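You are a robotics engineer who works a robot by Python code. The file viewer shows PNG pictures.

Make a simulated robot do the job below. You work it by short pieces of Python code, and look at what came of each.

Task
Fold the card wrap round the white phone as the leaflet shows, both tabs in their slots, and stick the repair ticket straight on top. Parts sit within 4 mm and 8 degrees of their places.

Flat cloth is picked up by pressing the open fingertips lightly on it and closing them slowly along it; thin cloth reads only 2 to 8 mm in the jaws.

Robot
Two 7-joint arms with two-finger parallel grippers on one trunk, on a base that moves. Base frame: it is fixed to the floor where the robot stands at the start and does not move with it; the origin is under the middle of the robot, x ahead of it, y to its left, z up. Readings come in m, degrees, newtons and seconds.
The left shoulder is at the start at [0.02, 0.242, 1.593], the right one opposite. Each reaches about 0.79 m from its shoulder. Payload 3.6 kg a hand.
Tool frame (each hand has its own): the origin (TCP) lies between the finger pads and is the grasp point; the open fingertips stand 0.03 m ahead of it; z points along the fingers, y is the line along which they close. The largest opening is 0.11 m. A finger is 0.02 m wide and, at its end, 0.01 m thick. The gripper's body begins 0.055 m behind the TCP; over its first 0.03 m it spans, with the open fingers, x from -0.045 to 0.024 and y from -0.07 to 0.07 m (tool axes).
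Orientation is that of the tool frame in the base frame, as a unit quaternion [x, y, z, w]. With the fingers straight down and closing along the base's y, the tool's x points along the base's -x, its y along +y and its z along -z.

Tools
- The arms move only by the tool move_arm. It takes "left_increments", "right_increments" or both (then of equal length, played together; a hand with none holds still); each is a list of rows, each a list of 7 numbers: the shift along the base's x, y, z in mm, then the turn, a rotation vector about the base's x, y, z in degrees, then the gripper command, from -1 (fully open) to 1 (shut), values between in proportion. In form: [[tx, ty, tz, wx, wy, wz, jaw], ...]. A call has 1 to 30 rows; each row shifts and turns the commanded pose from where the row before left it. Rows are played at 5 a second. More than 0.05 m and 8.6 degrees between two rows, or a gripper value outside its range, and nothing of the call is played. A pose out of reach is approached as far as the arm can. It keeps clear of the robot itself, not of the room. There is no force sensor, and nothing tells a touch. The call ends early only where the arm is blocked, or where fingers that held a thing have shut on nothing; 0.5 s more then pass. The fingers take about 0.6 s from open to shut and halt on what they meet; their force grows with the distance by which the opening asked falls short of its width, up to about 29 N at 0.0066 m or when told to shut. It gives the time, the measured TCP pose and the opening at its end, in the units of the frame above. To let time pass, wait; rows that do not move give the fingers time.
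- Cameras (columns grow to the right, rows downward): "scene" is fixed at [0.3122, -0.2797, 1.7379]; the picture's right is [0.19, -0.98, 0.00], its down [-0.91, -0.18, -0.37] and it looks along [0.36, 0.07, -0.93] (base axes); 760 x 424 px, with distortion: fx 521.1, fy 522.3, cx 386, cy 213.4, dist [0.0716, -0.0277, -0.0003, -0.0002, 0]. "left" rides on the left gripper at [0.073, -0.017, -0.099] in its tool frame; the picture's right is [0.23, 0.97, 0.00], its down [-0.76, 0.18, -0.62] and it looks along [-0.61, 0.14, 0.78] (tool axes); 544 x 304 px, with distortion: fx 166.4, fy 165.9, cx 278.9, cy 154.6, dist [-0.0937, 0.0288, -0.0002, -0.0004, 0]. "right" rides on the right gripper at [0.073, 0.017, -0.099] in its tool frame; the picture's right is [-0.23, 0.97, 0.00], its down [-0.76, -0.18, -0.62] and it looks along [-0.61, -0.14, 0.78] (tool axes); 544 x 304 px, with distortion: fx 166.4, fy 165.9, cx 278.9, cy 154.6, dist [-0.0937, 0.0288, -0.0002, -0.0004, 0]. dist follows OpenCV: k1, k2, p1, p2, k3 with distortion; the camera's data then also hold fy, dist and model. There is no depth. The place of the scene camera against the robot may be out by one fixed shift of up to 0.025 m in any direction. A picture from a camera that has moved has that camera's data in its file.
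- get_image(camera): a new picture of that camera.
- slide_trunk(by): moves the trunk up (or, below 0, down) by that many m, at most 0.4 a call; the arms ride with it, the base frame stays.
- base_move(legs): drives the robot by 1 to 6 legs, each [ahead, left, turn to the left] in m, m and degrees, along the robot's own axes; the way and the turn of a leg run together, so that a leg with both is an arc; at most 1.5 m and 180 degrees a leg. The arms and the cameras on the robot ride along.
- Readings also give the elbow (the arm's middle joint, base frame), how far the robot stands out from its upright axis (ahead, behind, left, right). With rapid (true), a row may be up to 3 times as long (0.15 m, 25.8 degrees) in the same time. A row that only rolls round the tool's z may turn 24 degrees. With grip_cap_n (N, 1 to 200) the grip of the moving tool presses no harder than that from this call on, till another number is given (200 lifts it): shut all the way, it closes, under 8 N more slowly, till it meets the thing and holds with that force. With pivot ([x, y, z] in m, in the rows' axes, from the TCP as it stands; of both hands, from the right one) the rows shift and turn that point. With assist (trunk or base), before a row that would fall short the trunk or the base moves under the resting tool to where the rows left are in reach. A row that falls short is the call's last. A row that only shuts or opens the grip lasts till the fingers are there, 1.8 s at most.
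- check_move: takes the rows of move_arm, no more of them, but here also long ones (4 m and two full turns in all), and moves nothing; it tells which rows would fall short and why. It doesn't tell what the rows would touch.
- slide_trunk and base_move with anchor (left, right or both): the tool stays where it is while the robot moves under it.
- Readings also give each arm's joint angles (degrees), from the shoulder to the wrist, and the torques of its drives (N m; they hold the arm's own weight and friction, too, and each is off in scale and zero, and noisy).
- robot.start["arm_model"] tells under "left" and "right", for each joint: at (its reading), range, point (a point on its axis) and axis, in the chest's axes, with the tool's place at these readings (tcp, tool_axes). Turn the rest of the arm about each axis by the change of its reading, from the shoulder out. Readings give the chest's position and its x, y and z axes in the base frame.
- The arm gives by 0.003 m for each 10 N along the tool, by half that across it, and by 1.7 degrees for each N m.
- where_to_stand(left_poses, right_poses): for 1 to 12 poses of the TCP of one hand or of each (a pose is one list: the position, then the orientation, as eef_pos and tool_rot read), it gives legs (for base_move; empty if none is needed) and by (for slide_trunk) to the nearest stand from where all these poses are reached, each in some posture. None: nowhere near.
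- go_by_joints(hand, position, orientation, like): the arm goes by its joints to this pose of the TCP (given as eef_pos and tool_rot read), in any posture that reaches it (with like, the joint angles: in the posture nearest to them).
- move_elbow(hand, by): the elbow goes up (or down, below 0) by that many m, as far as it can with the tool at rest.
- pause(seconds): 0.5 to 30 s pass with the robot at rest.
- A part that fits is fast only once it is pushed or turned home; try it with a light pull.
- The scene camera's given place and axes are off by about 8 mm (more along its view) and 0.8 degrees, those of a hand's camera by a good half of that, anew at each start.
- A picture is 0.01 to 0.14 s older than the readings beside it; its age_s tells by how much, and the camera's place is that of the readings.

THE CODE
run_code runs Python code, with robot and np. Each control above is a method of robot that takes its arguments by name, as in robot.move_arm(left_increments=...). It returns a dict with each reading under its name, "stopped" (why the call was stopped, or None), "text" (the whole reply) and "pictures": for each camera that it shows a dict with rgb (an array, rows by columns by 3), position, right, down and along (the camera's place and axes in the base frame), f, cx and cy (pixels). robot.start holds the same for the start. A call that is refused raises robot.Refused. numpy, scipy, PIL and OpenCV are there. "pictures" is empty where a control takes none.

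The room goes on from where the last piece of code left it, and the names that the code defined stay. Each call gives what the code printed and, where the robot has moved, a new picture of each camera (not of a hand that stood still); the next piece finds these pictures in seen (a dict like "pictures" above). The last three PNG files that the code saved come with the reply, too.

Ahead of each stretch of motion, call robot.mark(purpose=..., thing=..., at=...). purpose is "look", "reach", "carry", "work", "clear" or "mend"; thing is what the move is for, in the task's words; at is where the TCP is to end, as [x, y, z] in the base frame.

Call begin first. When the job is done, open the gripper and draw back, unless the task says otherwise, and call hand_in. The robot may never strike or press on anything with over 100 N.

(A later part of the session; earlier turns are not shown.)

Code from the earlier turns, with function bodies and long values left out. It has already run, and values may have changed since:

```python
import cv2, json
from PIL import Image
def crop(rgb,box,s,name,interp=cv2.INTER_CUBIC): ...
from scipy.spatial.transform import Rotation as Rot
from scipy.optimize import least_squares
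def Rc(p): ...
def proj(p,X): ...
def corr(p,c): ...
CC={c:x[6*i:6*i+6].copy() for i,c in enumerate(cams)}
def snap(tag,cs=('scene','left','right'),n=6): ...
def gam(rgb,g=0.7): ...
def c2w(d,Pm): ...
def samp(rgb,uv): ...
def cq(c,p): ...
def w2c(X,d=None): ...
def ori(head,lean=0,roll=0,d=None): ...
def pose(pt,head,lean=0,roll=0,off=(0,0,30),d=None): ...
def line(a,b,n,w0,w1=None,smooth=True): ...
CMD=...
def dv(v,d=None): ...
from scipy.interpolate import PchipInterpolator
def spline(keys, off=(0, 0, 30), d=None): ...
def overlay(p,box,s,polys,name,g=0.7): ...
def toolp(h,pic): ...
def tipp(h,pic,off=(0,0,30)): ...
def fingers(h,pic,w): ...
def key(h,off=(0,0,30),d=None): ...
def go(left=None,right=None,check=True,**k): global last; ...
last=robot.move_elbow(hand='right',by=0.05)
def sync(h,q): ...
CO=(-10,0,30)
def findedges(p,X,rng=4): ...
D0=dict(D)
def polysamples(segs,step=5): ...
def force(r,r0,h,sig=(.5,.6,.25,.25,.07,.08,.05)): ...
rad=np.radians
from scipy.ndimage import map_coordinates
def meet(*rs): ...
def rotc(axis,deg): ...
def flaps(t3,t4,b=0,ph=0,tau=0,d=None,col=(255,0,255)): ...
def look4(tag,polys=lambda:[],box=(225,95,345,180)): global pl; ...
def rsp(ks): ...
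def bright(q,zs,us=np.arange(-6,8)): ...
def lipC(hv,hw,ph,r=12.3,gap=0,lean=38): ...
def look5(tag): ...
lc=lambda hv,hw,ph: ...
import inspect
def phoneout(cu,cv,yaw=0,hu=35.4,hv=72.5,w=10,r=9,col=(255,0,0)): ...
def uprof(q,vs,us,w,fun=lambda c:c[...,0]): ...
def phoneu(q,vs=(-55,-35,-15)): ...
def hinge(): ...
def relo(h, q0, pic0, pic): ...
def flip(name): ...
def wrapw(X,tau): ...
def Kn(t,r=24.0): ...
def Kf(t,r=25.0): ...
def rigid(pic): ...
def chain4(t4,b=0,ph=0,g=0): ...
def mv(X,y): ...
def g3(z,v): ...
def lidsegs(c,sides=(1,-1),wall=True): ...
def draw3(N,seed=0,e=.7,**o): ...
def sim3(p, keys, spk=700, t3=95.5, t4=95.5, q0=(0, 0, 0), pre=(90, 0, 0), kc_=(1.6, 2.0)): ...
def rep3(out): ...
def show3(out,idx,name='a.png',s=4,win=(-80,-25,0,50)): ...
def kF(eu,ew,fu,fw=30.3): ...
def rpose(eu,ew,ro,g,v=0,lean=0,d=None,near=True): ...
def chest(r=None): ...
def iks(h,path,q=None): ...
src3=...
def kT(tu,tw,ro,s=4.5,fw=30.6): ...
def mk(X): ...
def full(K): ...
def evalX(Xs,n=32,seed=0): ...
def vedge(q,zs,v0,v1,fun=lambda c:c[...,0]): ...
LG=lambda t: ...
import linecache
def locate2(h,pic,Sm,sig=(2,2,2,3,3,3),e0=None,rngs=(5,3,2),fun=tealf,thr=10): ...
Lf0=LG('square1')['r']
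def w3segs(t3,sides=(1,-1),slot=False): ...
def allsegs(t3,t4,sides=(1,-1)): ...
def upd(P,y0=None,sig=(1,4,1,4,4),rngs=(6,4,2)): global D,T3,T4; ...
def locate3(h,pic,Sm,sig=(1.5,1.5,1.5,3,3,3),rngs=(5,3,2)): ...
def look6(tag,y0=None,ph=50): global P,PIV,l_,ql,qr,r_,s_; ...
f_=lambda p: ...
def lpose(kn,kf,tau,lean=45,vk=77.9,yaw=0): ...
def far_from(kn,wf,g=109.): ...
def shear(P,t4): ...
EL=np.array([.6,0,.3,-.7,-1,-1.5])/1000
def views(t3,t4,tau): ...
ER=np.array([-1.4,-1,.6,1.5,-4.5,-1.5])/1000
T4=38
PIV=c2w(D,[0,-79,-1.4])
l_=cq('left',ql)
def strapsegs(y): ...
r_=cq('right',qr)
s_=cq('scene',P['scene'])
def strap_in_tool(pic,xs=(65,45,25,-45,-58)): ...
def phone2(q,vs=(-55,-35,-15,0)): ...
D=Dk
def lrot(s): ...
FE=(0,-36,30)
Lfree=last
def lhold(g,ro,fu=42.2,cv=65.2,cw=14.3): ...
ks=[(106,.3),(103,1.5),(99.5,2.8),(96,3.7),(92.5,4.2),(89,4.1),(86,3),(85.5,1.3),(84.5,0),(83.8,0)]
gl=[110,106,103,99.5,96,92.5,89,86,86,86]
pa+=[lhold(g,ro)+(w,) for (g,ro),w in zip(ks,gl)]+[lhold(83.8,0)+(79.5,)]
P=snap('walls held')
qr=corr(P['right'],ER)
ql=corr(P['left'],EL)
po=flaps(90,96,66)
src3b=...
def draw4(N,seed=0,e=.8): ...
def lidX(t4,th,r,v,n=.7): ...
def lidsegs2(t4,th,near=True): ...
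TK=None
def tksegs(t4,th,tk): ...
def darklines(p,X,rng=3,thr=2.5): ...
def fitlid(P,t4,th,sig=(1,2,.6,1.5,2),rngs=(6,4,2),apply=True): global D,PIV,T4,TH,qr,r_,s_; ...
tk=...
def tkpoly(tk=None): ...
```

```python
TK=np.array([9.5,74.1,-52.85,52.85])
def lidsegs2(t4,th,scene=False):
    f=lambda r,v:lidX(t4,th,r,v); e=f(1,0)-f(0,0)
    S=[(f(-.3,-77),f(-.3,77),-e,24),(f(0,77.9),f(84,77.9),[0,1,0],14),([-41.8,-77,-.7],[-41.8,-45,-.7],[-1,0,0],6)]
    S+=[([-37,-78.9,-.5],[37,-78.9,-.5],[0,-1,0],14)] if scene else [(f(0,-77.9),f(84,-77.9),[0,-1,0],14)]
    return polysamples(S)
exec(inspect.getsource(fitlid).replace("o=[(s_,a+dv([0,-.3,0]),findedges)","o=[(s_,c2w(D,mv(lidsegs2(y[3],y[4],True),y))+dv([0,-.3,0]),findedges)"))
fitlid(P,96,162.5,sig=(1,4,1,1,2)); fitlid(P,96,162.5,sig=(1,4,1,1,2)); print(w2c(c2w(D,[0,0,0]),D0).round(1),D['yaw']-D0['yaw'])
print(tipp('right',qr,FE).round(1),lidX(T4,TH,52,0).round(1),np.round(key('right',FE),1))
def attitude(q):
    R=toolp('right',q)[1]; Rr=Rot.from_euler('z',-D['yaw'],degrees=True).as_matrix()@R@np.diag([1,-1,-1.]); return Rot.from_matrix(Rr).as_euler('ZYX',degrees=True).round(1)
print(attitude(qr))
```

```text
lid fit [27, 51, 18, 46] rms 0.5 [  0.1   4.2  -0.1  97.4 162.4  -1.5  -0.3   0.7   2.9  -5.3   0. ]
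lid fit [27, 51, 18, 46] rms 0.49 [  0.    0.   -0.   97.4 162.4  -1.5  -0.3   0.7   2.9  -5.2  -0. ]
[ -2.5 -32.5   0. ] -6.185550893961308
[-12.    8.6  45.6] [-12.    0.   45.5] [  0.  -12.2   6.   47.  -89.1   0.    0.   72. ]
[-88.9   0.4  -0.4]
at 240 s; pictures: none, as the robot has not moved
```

```python
sync('right',qr); HU=-46.6
def rsp2(keys,near=True,lag=0):
    # keys: (row,eu,ew,roll,gap) of the near (or far) fingertip edge, from the present pose on
    g0=GG; k=key('right',(0,g0/2 if near else -g0/2,30)); K=np.array([(0,k[1],k[3],k[6],g0)]+list(keys),float); f=PchipInterpolator(K[:,0],K[:,1:]); n=int(K[-1,0]); out=[]
    for i in range(1,n+1):
        e=f(i); s=min(1,i/4); out.append(pose([e[0],k[2]+(VR-k[2])*s,e[1]],k[4]+(-90-k[4])*s,0,e[2],(0,e[3]/2 if near else -e[3]/2,30))+(float(f(max(0,i-lag) if i<n else n)[3]),))
    return out
GG=72; VR=7.5
pr_=rsp2([(5,-11.3,31.2,-4.5,72),(6,-11.3,31.2,-4.5,72),(9,-11.3,31.0,-4,54)],near=False,lag=1)
robot.mark(purpose='work',thing='card wrap: close the lid',at=[float(x) for x in pr_[-1][0]])
go(None,pr_); GG=54
def look7(tag,ph=0,g=0,t3=96,th=180,t4=None,box=(150,0,380,200),s=5):
    global P,ql,l_
    P=snap(tag); fitlid(P,t4 or T4,th,sig=(1,2,.7,1.5,2)); ql=corr(P['left'],EL); l_=cq('left',ql); w=last['right_grip_width']*1000
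    print('F',force(last,Lfree,'left')[0],'lw',last['left_grip_width'],'near',tipp('right',qr,(0,w/2,30)).round(1),'far',tipp('right',qr,(0,-w/2,30)).round(1),'cmd near',np.round(key('right',(0,GG/2,30))[1:4],1),attitude(qr),'lip hinge',lidX(T4,TH,83.9,0,0).round(1))
    ov7(ph,g,t3,box,s)
def chainpoly(ph,g,col=(255,128,0)):
    h=41.2-.7j+30.1*np.exp(1j*rad(T4)); out=[]; an=0
    for t,L_,w0,w1 in((TH,83.9,77.9,77.9),(ph,16.2,55,48),(g,7.7,22,19)):
        an+=rad(t); e=np.exp(1j*an); a=h-.7j*e; b=a+L_*e; out.append((c2w(D,[g3(a,w0),g3(b,w1),g3(b,-w1),g3(a,-w0)]),col)); h=h+L_*e
    return out
def ov7(ph,g,t3=96,box=(150,0,380,200),s=5):
    po=chainpoly(ph,g)+[(X+dv([0,0,-.7]),c) for X,c in flaps(t3,90)[:2]]+fingers('right',qr,last['right_grip_width']*1000)
    overlay(r_,box,s,po,'a.png',.7); overlay(l_,(180,95,380,190),6,po,'b.png',.4); flip('b.png')
look7('lid shut')
```

```text
t 241.9 []
  right tip [-38.8   5.   33.9] err [-0.4 -2.7  1. ] [0.3 0.3 0.1] w 0.0542 
     q [18.3, -6.2, -43.1, 84.9, 143.1, 129.1, 94.6] tau [9.34, -5.71, 0.77, 5.52, -0.21, 0.02, -0.08]
lid fit [19, 44, 7, 45] rms 0.87 [  0.2   0.3  -0.3  97.  179.   -2.2  -0.4   1.3   0.4  -3.5  -2. ]
F [-0.3 -0.  -0.9] lw 0.0819 near [-64.9   5.6  34.9] far [-10.8   5.8  30.7] cmd near [-65.4   6.9  34.8] [-89.7   0.2  -4.4] lip hinge [-46.3   0.   30.6]
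at 242 s; pictures: scene, right, a.png, b.png
```

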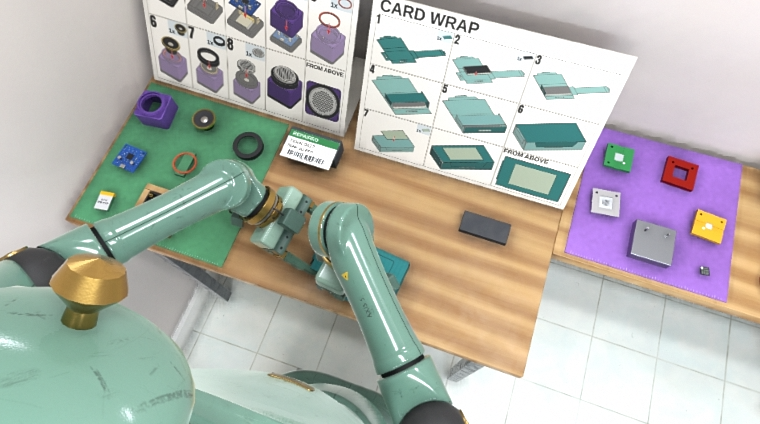

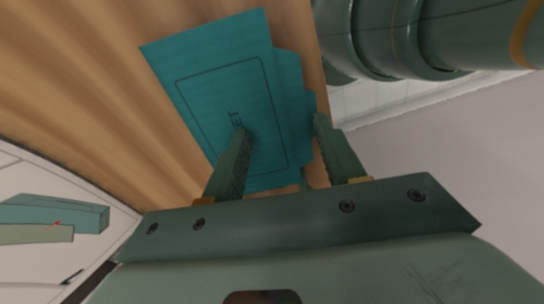

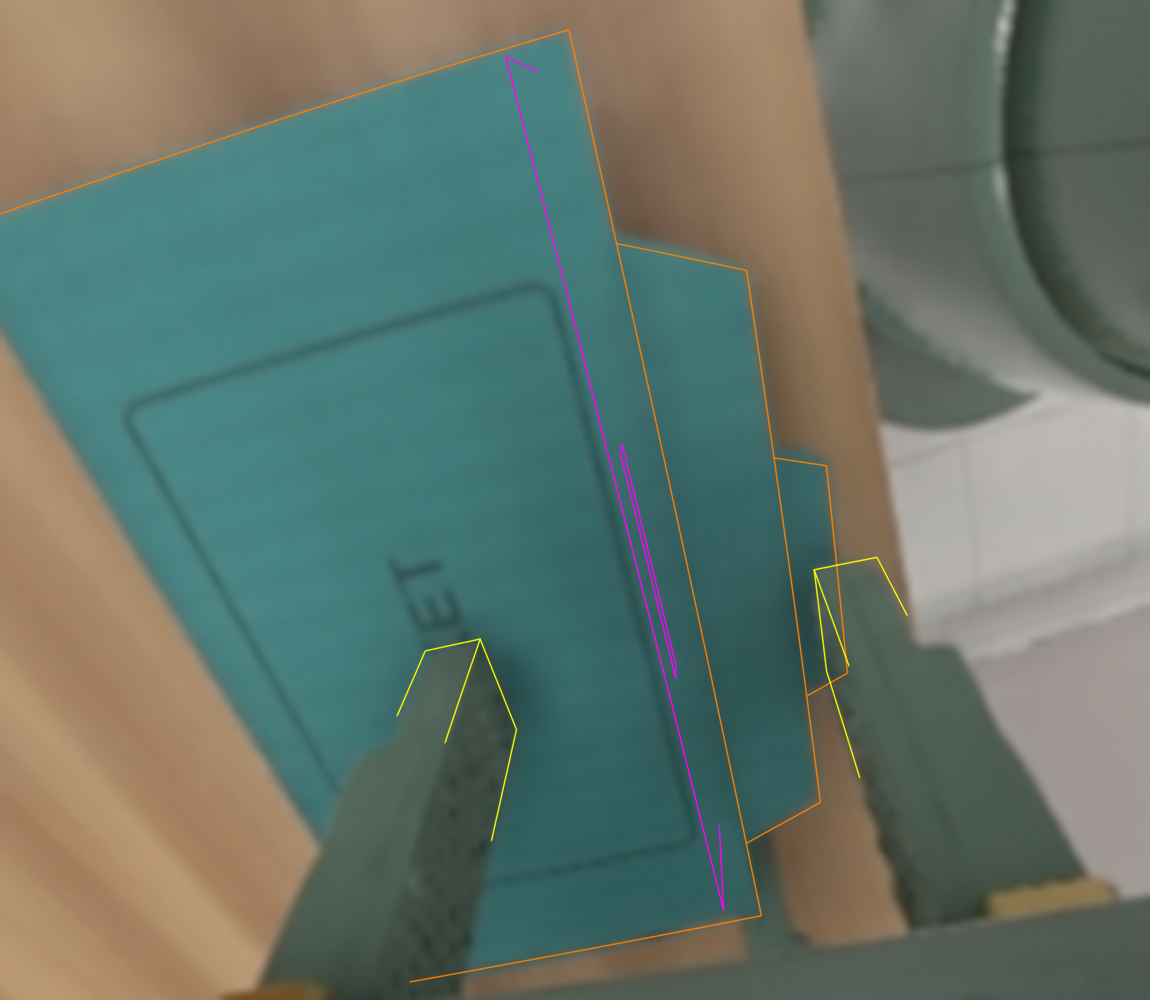

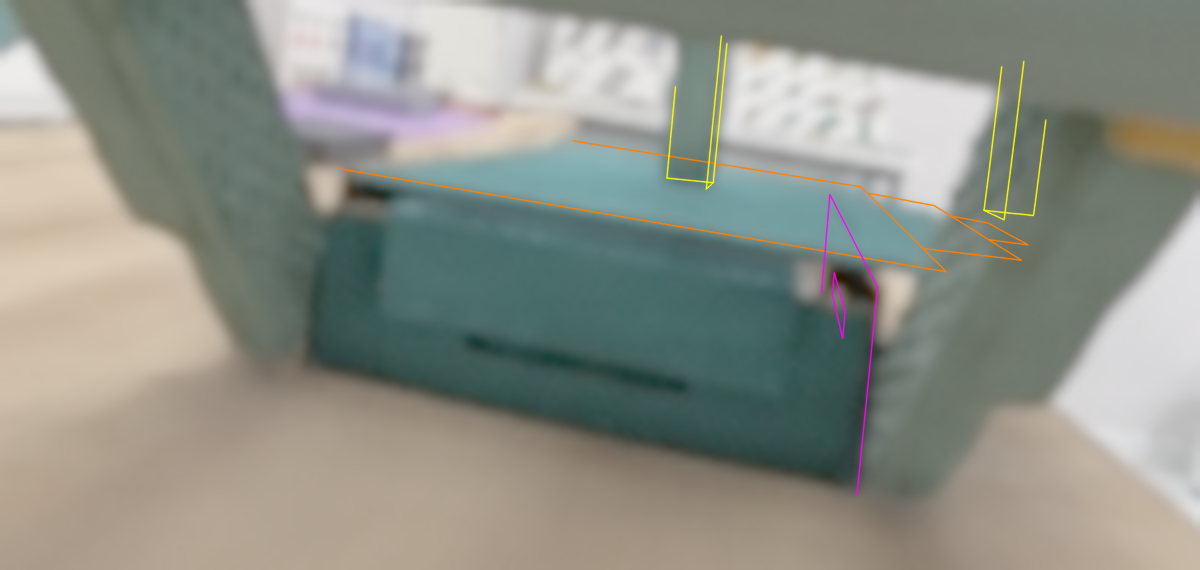

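```python
sync('right',qr); Rfree=last
pr_=rsp2([(2,-64.6,30.2,0,54),(5,-62.8,18,12.2,54),(8,-58.0,5.8,25.9,54)])
robot.mark(purpose='work',thing="card wrap: fold the lid's lip and tab",at=[float(x) for x in pr_[-1][0]])
go(None,pr_); look7('wiped',45,25,box=(220,20,380,200),s=6); print(force(last,Rfree,'right')[0])
overlay(s_,(290,230,420,320),9,chainpoly(45,25),'c.png',.7)
```

```text
t 244.0 []
  right tip [-36.5   7.8  18.7] err [-2.6  0.2  1.2] [0.1 0.3 0.2] w 0.0548 
     q [4.9, -2.5, -52.6, 93.8, 127.1, 100.5, 117.8] tau [6.43, -6.47, 0.3, 5.66, -0.71, -0.46, -0.07]
lid fit [57, 44, 39, 46] rms 1.07 [ -0.1   0.    0.3  96.  179.8  -1.4  -0.7   2.4   1.8  -3.8  -1.6]
F [-1. -0. -1.] lw 0.082 near [-59.8   8.2   6.4] far [-10.3   8.2  29.9] cmd near [-57.9   7.7   5.8] [-90.1   0.   25.4] lip hinge [-45.9   0.   29.6]
[1.5 0.2 0.6]
at 244 s; pictures: scene, right, a.png, b.png, c.png
```

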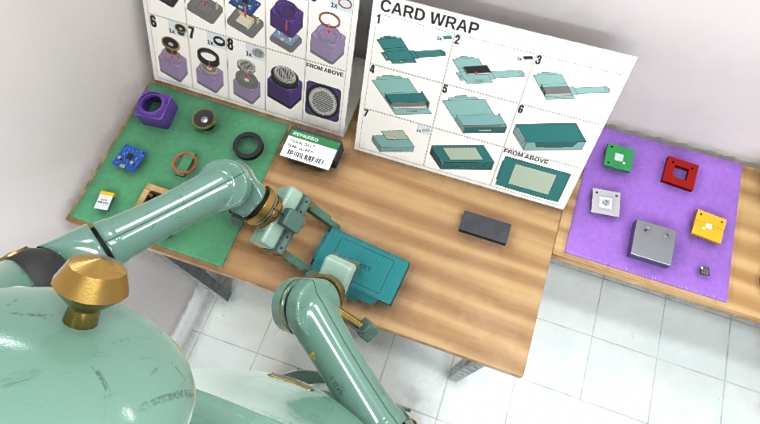

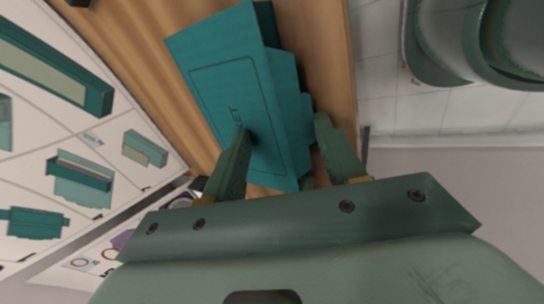

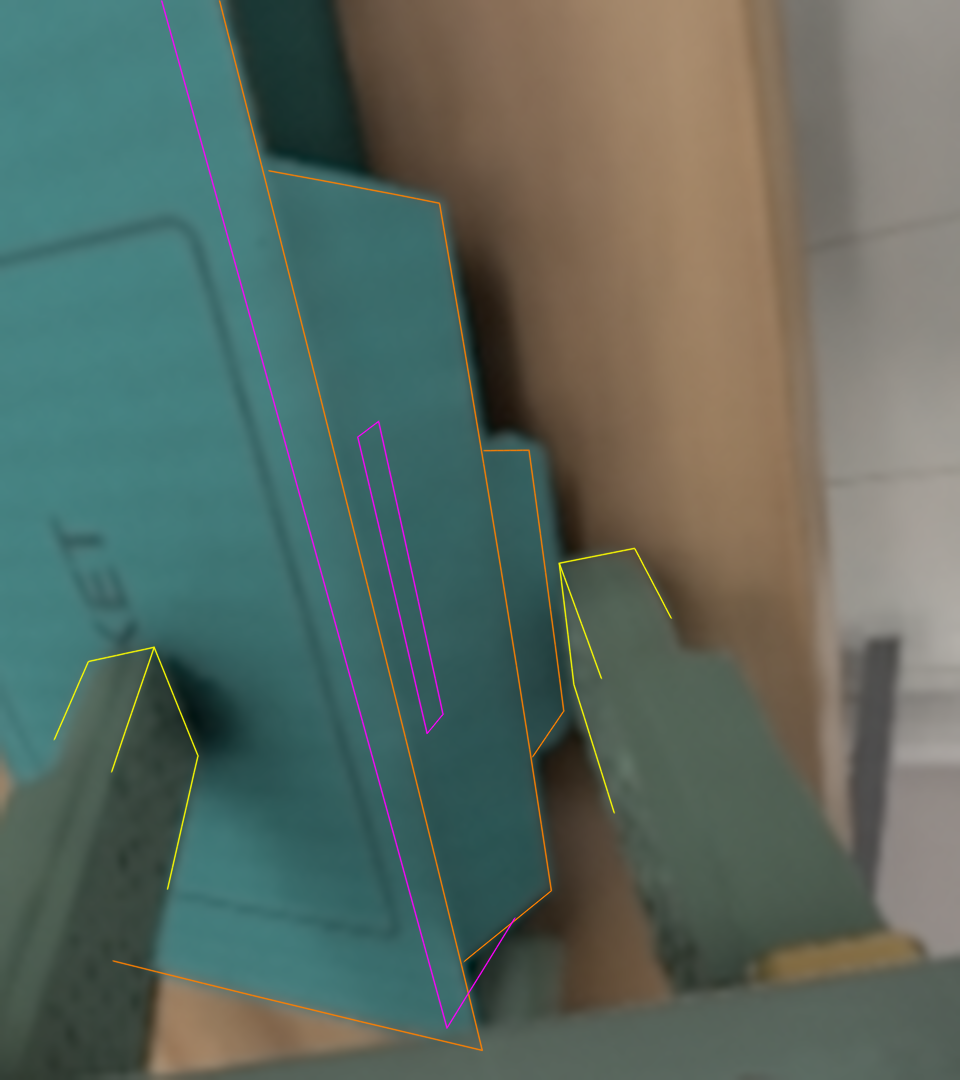

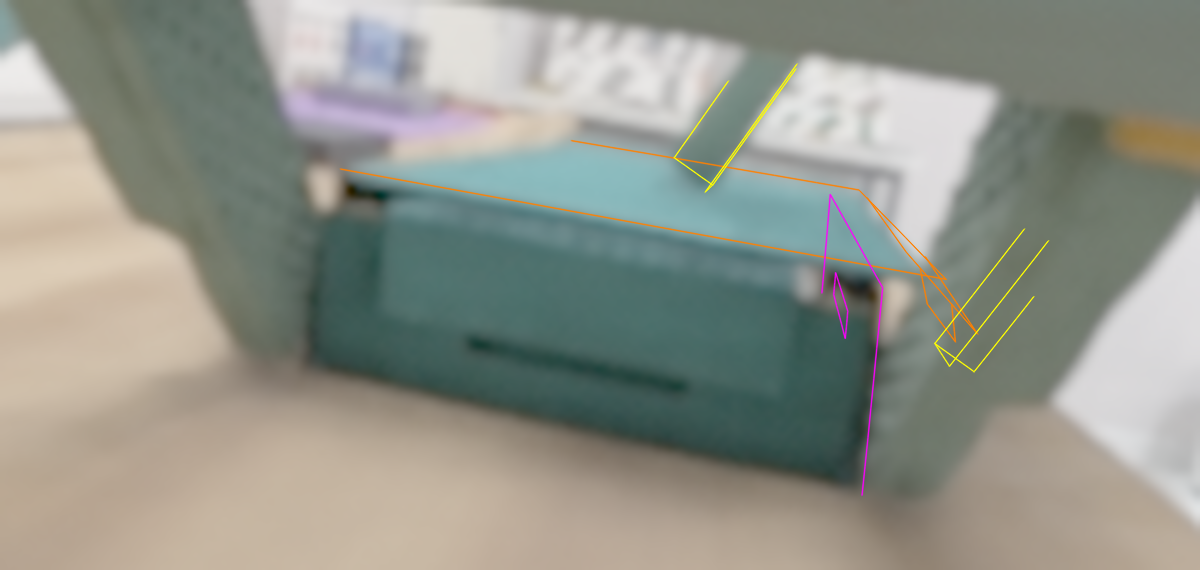

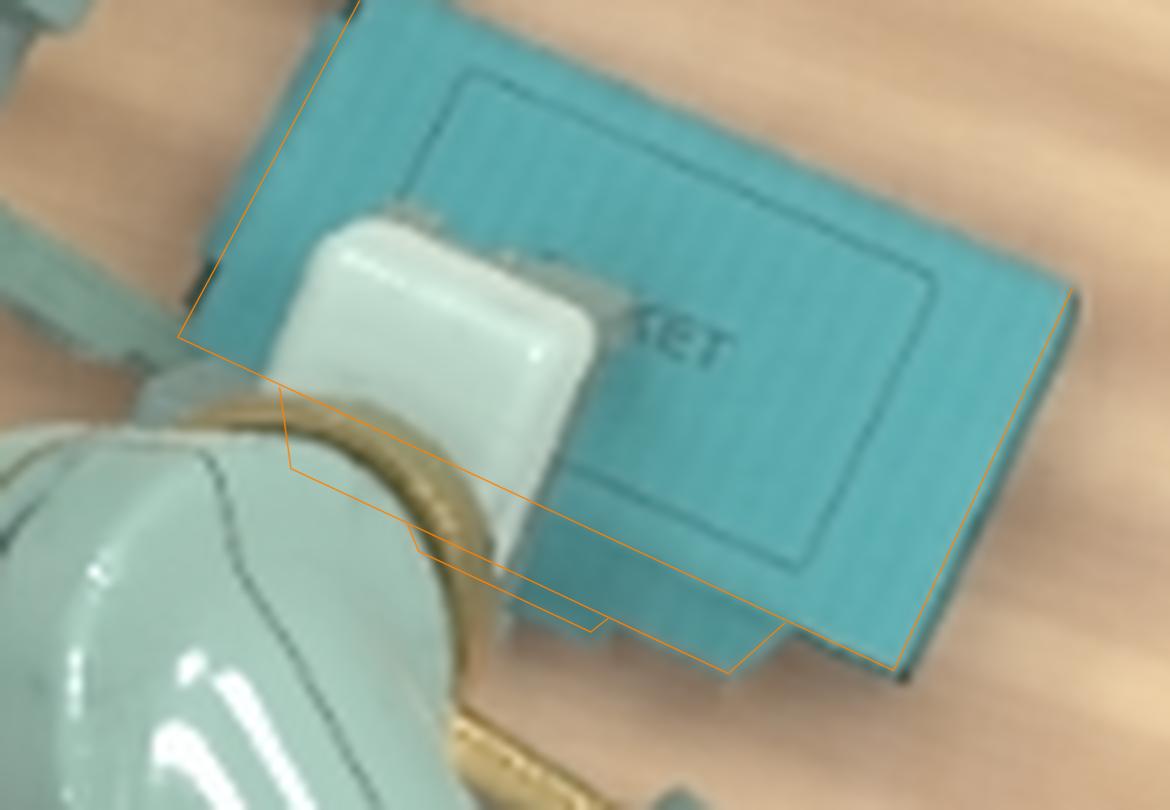

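```python
def uray(q,vs,z0,z1,fun=lambda c:c[...,0]-.35*(c[...,1]+c[...,2]),n=81):
    zs=z0+(z1-z0)*np.linspace(0,1,n); uv=proj(q,c2w(D,np.array([[g3(z,v) for v in vs] for z in zs])))
    col=np.stack([map_coordinates(q['rgb'][...,c].astype(float),[uv[...,1],uv[...,0]],order=3).mean(1) for c in range(3)],1)
    g=abs(np.gradient(fun(col))); k=g[3:-3].argmax()+3; sl=slice(max(0,k-10),k+11); wg=np.maximum(g[sl]-.5*g[k],0); c=w2c(q['position']); return c[0]+1j*c[2],(zs[sl]*wg).sum()/wg.sum()
def hitc(ry,c0,r):
    c,z=ry; d=(z-c)/abs(z-c); b=((c0-c)*d.conjugate()); h=r*r-b.imag**2
    if h<0: return ('miss',round(abs(b.imag),1),round(np.degrees(np.angle(-(c+d*b.real-c0))),0))
    return [round(float(np.degrees(np.angle(-(c+d*(b.real+s*np.sqrt(h))-c0)))),0) for s in(-1,1)]
H_=lidX(T4,TH,83.9,0,0); H_=H_[0]+1j*H_[2]; e1=-np.exp(1j*rad(45))
for q,nm in((r_,'right'),(s_,'scene')):
    a=uray(q,np.arange(-45,-28),H_+e1*11,H_+e1*22); b=uray(q,np.arange(-18,-8),H_+e1*18,H_+e1*30); c=uray(q,np.arange(-75,-60),H_+5,H_-5,lambda c:c[...,1]); print(nm,np.round([a[0],a[1],b[1],c[1]],1),hitc(a,H_,16.4),hitc(b,H_,24))
print(meet(uray(r_,np.arange(-45,-28),H_+e1*11,H_+e1*22),uray(s_,np.arange(-45,-28),H_+e1*11,H_+e1*22)))
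crop(gam(P['right']['rgb'],.6),(270,70,350,170),11,'a.png')
```

```text
right [-102.5+123.j   -58.2 +17.3j  -63.5 +12.j   -45.7 +29.6j] [12.0, 33.0] [-1.0, 40.0]
scene [-210.3+927.1j  -57.8 +17.6j  -63.2 +12.3j  -45.9 +29.6j] [-23.0, 42.0] [-25.0, 43.0]
(array([-57.5,  15.6]), array([-0., -0.]))
at 244 s; pictures: a.png
```

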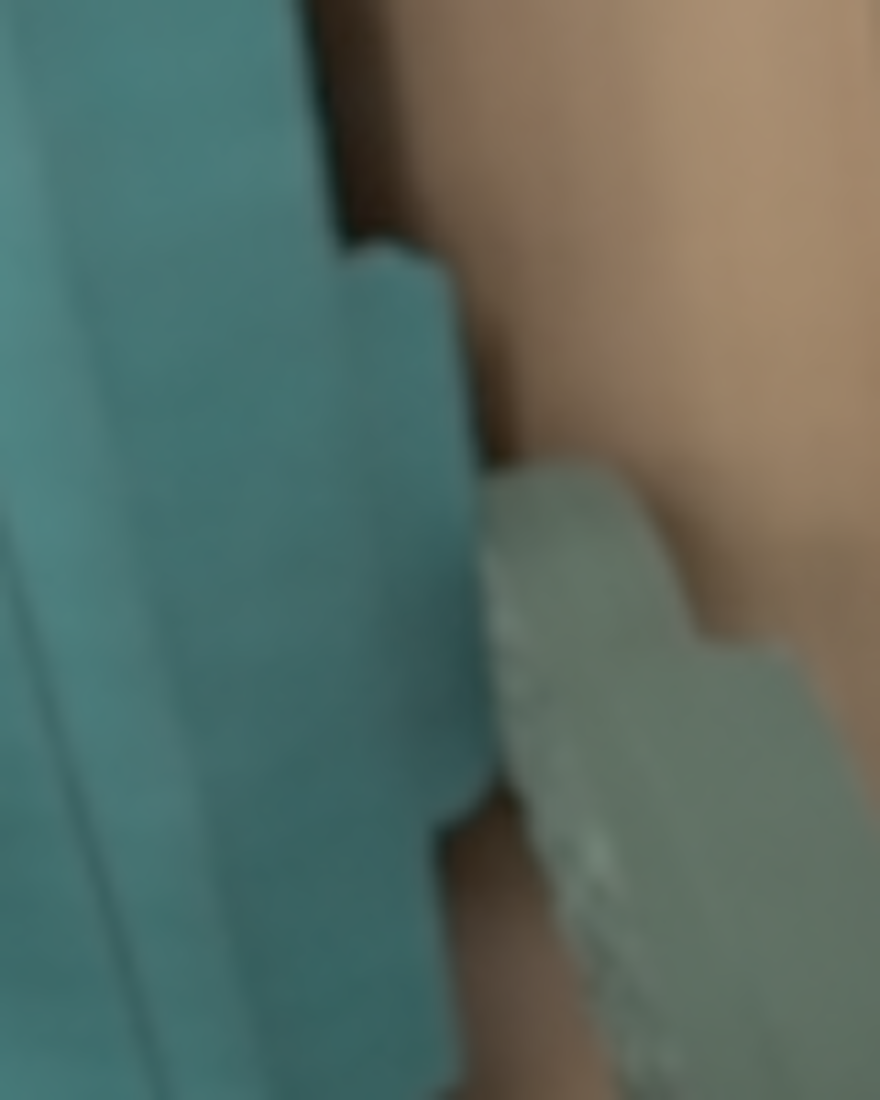

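```python
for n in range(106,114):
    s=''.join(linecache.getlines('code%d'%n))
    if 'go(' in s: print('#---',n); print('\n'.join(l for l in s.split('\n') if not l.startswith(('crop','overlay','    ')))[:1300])
for t in('curl0','curl1','curl2','curl3','hook'):
    print(t,force(LG(t)['r'],Lf0,'left')[0],force(LG(t)['r'],LG('repinch')['r'],'right')[0])
ims=[cv2.resize(gam(LG(t)['P']['left']['rgb'][::-1,::-1][120:205,215:330],.4),None,fx=5,fy=5,interpolation=cv2.INTER_CUBIC) for t in('curl0','curl1','curl2','curl3')]
Image.fromarray(np.clip(np.vstack([np.hstack(ims[:2]),np.hstack(ims[2:])]),0,255).astype(np.uint8)).save('a.png')
```

```text
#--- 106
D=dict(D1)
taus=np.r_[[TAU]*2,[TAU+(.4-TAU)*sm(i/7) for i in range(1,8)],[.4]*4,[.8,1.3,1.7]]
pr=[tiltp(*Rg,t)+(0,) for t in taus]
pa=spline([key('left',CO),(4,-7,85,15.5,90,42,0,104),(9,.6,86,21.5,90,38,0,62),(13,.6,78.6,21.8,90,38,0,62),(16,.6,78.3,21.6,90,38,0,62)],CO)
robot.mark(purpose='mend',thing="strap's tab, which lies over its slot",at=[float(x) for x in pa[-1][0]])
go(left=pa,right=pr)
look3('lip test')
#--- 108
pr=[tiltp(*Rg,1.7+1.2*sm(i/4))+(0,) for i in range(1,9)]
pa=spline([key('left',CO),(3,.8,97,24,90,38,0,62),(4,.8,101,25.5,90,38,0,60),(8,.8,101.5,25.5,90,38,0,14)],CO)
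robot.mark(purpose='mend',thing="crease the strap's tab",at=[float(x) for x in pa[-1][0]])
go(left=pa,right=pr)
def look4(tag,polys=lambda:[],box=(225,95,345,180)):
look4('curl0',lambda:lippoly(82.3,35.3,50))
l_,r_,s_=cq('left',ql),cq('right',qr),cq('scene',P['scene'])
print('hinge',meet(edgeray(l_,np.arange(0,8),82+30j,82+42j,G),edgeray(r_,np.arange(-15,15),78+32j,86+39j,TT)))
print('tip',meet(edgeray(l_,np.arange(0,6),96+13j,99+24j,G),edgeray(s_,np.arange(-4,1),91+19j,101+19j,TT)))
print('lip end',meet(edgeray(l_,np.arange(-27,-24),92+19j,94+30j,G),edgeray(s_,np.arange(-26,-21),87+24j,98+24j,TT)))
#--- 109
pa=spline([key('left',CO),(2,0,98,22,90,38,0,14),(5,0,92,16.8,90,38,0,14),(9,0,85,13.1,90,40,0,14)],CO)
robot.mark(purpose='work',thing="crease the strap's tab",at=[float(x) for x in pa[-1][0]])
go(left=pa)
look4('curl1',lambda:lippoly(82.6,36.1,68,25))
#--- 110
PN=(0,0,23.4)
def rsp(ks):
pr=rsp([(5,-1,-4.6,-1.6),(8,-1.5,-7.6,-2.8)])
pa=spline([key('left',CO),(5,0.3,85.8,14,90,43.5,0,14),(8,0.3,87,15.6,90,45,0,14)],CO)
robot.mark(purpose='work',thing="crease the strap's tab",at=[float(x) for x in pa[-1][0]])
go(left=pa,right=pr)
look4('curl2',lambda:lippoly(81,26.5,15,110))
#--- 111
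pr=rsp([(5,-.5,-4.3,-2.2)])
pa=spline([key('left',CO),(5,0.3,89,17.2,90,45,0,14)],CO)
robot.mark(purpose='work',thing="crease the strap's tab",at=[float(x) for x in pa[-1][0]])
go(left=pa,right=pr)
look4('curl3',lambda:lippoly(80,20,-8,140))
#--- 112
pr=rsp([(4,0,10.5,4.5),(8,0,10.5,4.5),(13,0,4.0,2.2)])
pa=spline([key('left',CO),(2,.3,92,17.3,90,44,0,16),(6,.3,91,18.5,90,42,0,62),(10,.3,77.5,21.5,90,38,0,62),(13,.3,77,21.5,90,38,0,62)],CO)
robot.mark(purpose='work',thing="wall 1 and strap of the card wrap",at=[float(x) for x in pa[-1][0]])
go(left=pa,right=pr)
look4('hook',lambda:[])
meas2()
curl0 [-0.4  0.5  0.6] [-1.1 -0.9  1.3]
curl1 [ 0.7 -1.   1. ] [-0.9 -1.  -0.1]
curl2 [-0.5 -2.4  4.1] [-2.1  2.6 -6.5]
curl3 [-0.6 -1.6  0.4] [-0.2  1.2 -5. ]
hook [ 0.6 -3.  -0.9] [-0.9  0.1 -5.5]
at 244 s; pictures: a.png
```

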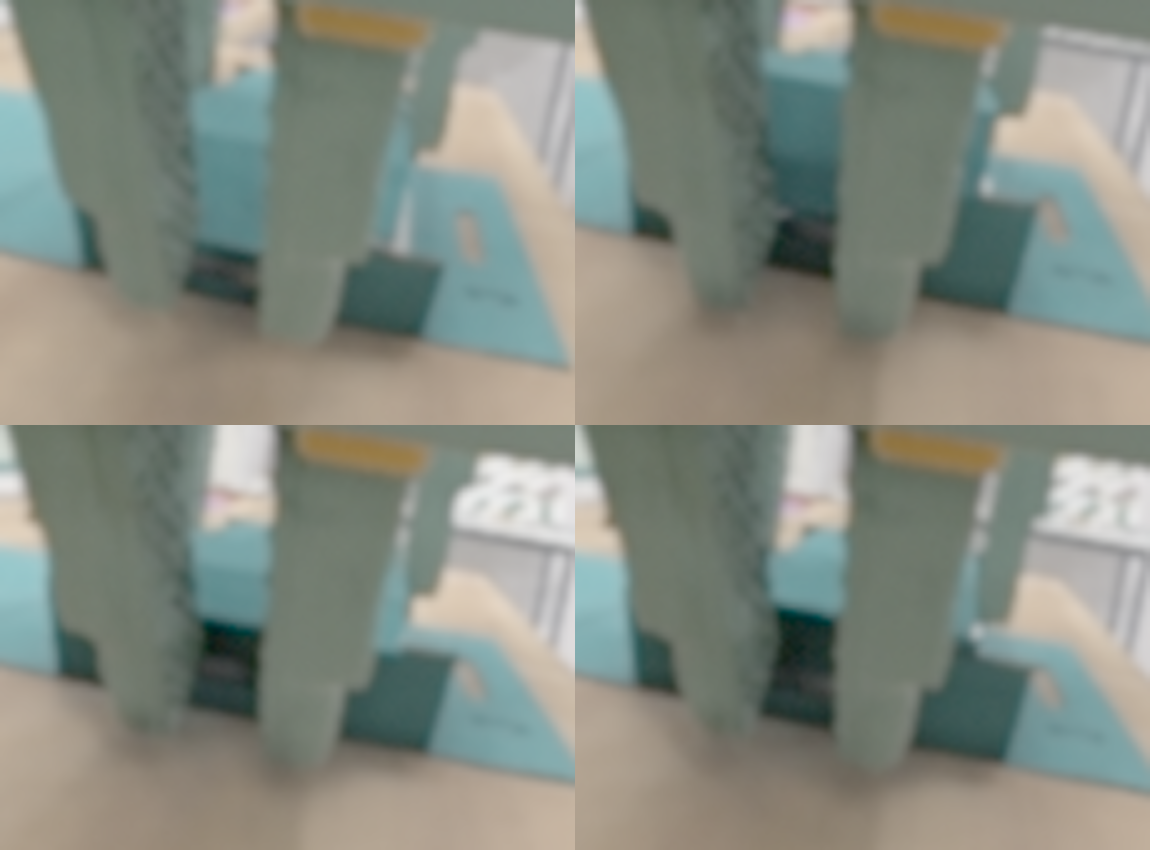

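```python
import inspect
look7('c0',44,7)
from PIL import Image
Image.fromarray(np.clip(P['scene']['rgb'],0,255).astype(np.uint8)).resize((1520,848),Image.LANCZOS).save('s.png')
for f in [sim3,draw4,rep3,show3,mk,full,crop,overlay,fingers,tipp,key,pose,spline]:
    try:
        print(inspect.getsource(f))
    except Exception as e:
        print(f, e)
```

```text
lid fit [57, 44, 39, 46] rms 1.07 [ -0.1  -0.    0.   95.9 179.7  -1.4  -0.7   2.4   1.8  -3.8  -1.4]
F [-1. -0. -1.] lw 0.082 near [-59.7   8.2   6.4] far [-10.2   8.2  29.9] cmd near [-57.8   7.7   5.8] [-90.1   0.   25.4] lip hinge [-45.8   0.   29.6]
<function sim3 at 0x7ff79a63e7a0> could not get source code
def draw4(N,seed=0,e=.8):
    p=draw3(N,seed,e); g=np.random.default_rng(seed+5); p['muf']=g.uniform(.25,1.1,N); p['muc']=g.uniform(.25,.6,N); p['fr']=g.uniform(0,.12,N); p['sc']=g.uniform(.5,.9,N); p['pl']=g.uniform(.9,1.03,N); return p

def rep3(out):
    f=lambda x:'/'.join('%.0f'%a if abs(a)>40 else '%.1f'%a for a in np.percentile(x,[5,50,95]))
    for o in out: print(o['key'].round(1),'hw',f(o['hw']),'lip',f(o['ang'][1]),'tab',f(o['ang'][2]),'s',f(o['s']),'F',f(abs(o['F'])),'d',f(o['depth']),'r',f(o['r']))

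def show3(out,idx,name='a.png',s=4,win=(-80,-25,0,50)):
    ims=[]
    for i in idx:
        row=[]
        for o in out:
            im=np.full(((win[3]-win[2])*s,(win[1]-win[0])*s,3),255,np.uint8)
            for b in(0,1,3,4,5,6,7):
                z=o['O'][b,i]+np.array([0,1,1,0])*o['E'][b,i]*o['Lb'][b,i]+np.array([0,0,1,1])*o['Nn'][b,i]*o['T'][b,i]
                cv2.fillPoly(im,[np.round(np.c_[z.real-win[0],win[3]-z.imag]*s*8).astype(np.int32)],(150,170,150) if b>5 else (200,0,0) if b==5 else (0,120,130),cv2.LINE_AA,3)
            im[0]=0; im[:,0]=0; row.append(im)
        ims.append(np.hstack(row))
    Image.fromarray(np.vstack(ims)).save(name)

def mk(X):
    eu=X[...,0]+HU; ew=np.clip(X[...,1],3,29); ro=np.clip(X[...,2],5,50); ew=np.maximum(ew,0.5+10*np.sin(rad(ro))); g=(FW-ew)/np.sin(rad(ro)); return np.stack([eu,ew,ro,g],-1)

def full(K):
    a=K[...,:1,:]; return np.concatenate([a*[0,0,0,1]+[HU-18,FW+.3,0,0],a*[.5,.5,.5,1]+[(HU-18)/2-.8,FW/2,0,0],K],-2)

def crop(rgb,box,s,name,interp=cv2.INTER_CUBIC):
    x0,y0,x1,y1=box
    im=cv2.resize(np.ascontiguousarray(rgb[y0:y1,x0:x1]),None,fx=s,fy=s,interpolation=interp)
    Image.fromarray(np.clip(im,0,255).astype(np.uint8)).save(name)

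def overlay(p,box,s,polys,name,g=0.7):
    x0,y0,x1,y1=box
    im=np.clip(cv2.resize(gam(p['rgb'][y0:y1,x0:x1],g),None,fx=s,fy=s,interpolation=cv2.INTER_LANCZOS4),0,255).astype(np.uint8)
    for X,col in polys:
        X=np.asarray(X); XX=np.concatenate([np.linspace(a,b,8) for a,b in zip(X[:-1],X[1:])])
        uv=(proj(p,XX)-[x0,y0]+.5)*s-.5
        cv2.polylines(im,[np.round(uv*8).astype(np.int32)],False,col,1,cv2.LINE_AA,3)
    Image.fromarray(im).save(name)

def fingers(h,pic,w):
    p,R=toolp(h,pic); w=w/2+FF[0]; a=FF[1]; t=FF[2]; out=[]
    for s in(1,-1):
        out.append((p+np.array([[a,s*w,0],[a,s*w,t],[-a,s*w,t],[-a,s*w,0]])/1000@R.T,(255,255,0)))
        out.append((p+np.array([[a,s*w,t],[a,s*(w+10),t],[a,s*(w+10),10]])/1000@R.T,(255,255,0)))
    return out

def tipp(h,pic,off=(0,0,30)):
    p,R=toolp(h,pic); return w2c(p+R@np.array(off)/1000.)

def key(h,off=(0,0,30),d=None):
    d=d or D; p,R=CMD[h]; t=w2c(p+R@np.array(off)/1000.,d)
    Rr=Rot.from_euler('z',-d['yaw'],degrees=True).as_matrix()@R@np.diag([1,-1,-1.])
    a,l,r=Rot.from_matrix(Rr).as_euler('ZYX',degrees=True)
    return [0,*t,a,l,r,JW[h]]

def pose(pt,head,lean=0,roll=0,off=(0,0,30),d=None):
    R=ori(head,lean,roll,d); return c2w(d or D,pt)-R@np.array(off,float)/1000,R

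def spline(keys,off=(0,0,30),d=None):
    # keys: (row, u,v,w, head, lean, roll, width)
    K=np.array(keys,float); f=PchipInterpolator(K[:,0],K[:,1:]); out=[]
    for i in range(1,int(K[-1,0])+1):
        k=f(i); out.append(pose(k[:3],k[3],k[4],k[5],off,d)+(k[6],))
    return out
at 244 s; pictures: a.png, b.png, s.png
```

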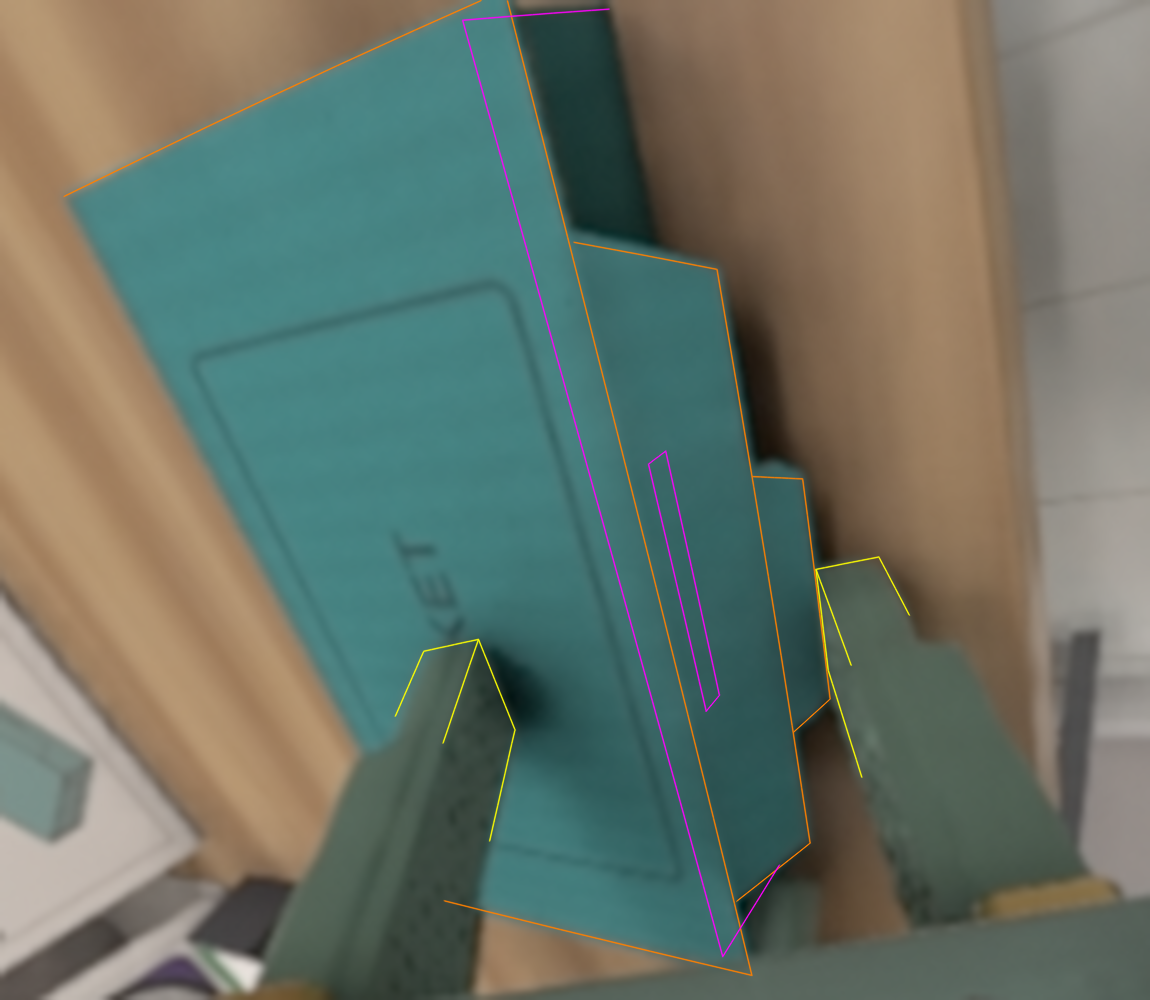

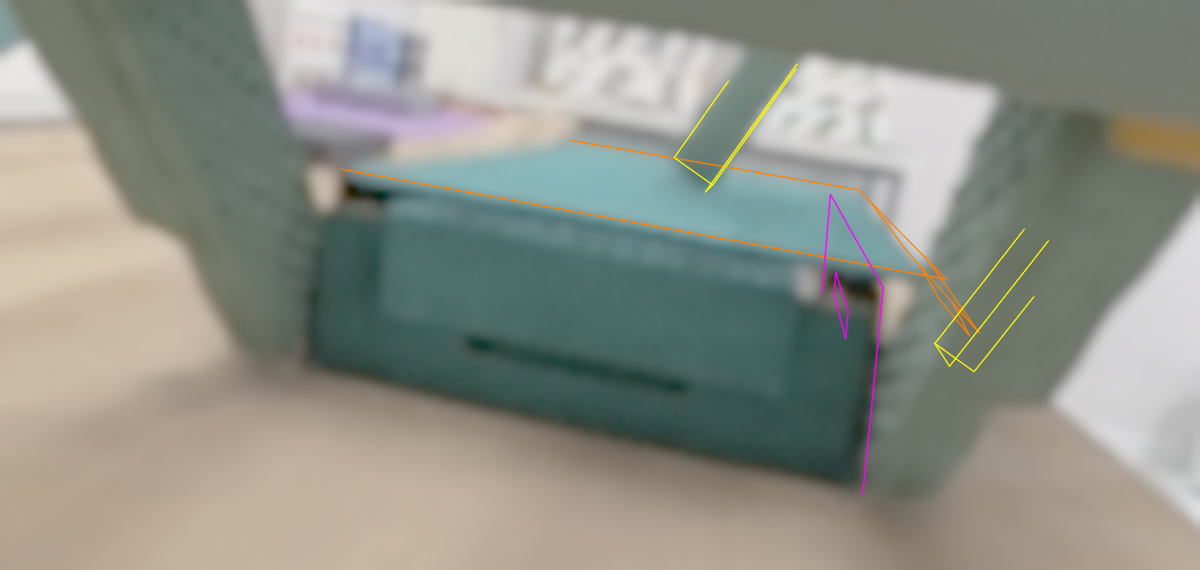

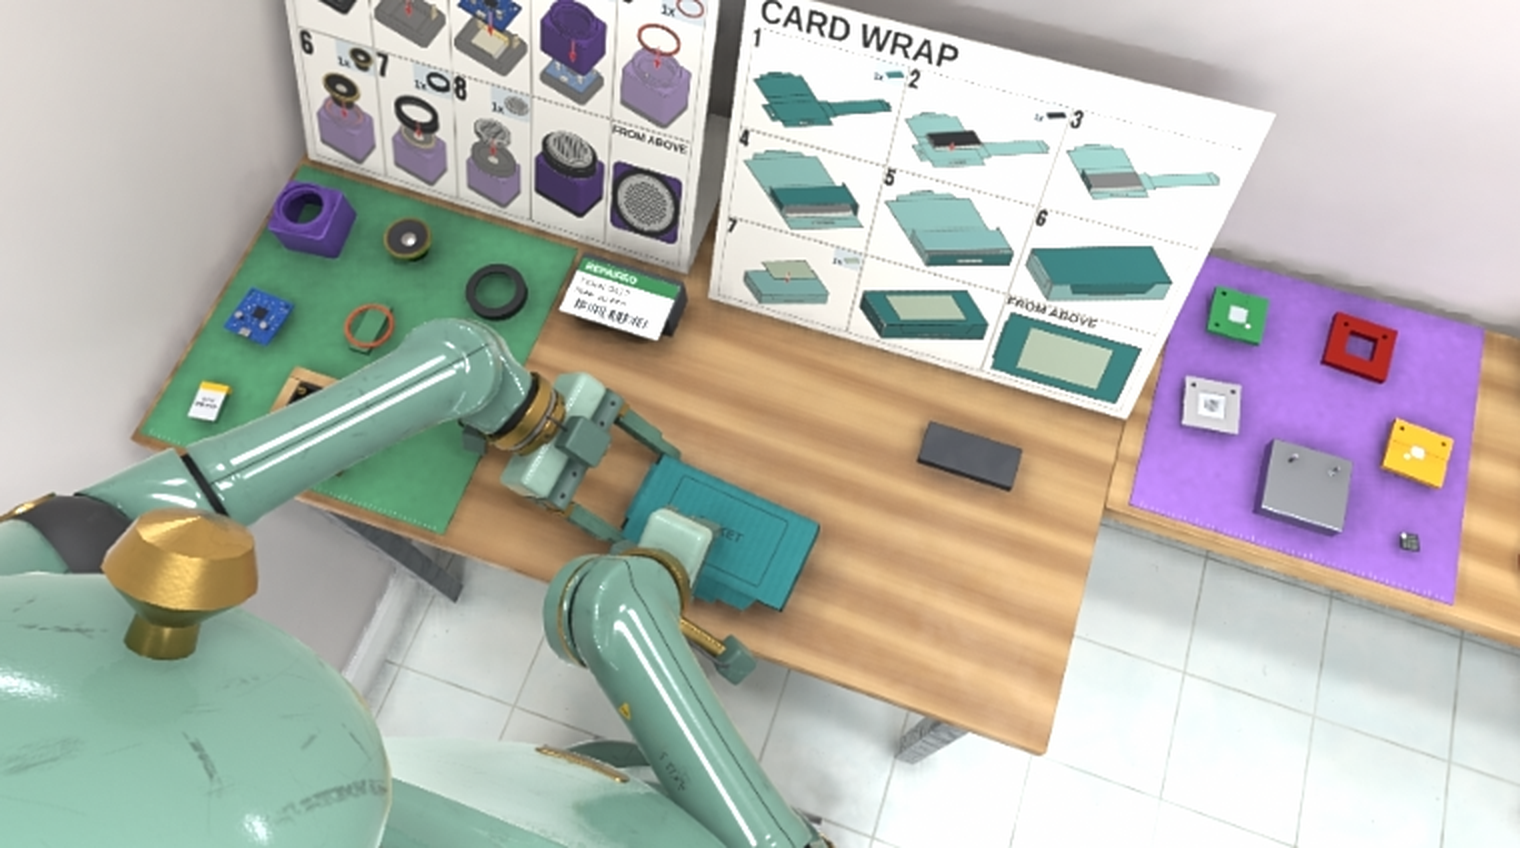

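```python
import time
def draw5(N,seed=0):
    p=draw4(N,seed,.5); g=np.random.default_rng(seed+11); p['kt']=p['kl']*np.exp(g.uniform(np.log(.4),np.log(2.2),N)); p['hp']=g.choice([0,.5,.5,1],N); p['muf']=g.uniform(.45,1.2,N); p['fr']=g.uniform(0,.2,N); p['sc']=g.uniform(.4,.9,N); return p
HU=-45.9
K0=[(-64.6,30.2,0,54),(-62.8,18,12.2,54),(-59.3,6.2,25.6,54)]
t_=time.time(); p5=draw5(600); out=sim3(p5,K0); rep3(out); print(time.time()-t_)
o=out[-1]; ok=(abs(o['ang'][2]-7)<4)&(abs(o['ang'][1]-44)<5); print(ok.sum())
for n in('hp','muf','fr'): print(n,np.percentile(p5[n][ok],[10,50,90]).round(2))
print('kt/kl',np.percentile((p5['kt']/p5['kl'])[ok],[10,50,90]).round(2), [int((p5['hp'][ok]==h).sum()) for h in(0,.5,1)])
sub=lambda p,ok:{k:(v[ok] if isinstance(v,np.ndarray) else int(np.sum(ok)) if ok.dtype==bool else len(ok)) for k,v in p.items()}
pp=sub(p5,ok)
def kk_(eu,ew,ro,fw=29.2): return (HU+eu,ew,ro,(fw-ew)/np.sin(rad(ro)))
for nm,ks in(('plan',[kk_(-11.5,8,32),kk_(-10,11,40),kk_(-5.5,16.5,46)]),):
    out=sim3(pp,K0+ks); print(nm); rep3(out[2:]); a=out[-1]['mx'][2]
    print([(h,np.mean(a[pp['hp']==h]>85).round(2),np.mean(out[-1]['ang'][2][pp['hp']==h]<-20).round(2)) for h in(0,.5,1)])
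```

```text
[-64.6  30.2   0.   54. ] hw 29.0/30.7/32.4 lip 1.3/3.8/6.3 tab 0.1/0.7/1.9 s -2.3/-1.1/-0.8 F 0.0/0.0/0.4 d -31.8/-31.3/-30.8 r 25.9/27.5/28.3
[-62.8  18.   12.2  54. ] hw 29.0/29.0/29.0 lip 27.9/31.1/34.0 tab 0.3/3.2/11.7 s -2.7/-2.1/-1.5 F 0.8/1.5/2.4 d -27.1/-26.3/-25.6 r 13.6/14.3/15.2
[-59.3   6.2  25.6  54. ] hw 29.0/29.3/31.1 lip 27.9/42/52 tab 1.9/8.7/22.2 s 3.1/6.5/13.1 F 0.4/1.3/2.4 d -26.5/-22.6/-20.0 r 8.5/11.2/16.5
1.972278118133545
188
hp [0.  0.5 1. ]
muf [0.54 0.82 1.1 ]
fr [0.02 0.08 0.17]
kt/kl [0.85 1.16 1.85] [36, 122, 30]
plan
[-59.3   6.2  25.6  54. ] hw 29.0/29.3/30.9 lip 39.4/44/48 tab 3.4/6.3/10.4 s 4.3/6.2/8.4 F 0.7/1.3/2.4 d -23.8/-22.5/-21.2 r 9.3/10.8/12.9
[-57.4   8.   32.   40. ] hw 29.0/30.7/43 lip 25.2/32.7/75 tab -3.9/55/74 s 4.0/6.3/9.4 F 1.8/6.0/25.2 d -24.8/-20.2/-11.7 r 11.7/13.8/20.4
[-55.9  11.   40.   28.3] hw 29.0/30.0/43 lip 15.2/22.2/62 tab -10.7/75/92 s 3.6/6.4/17.3 F 0.0/6.1/18.2 d -26.6/-20.5/-16.0 r 13.0/15.7/25.8
[-51.4  16.5  46.   17.7] hw 29.0/30.0/40 lip -1.3/8.5/68 tab -80/120/129 s 0.2/6.6/17.8 F 3.5/9.7/22.4 d -24.5/-17.8/-14.5 r 15.1/21.2/27.4
[(0, np.float64(0.33), np.float64(0.39)), (0.5, np.float64(0.94), np.float64(0.0)), (1, np.float64(0.93), np.float64(0.0))]
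at 244 s; pictures: none, as the robot has not moved
```

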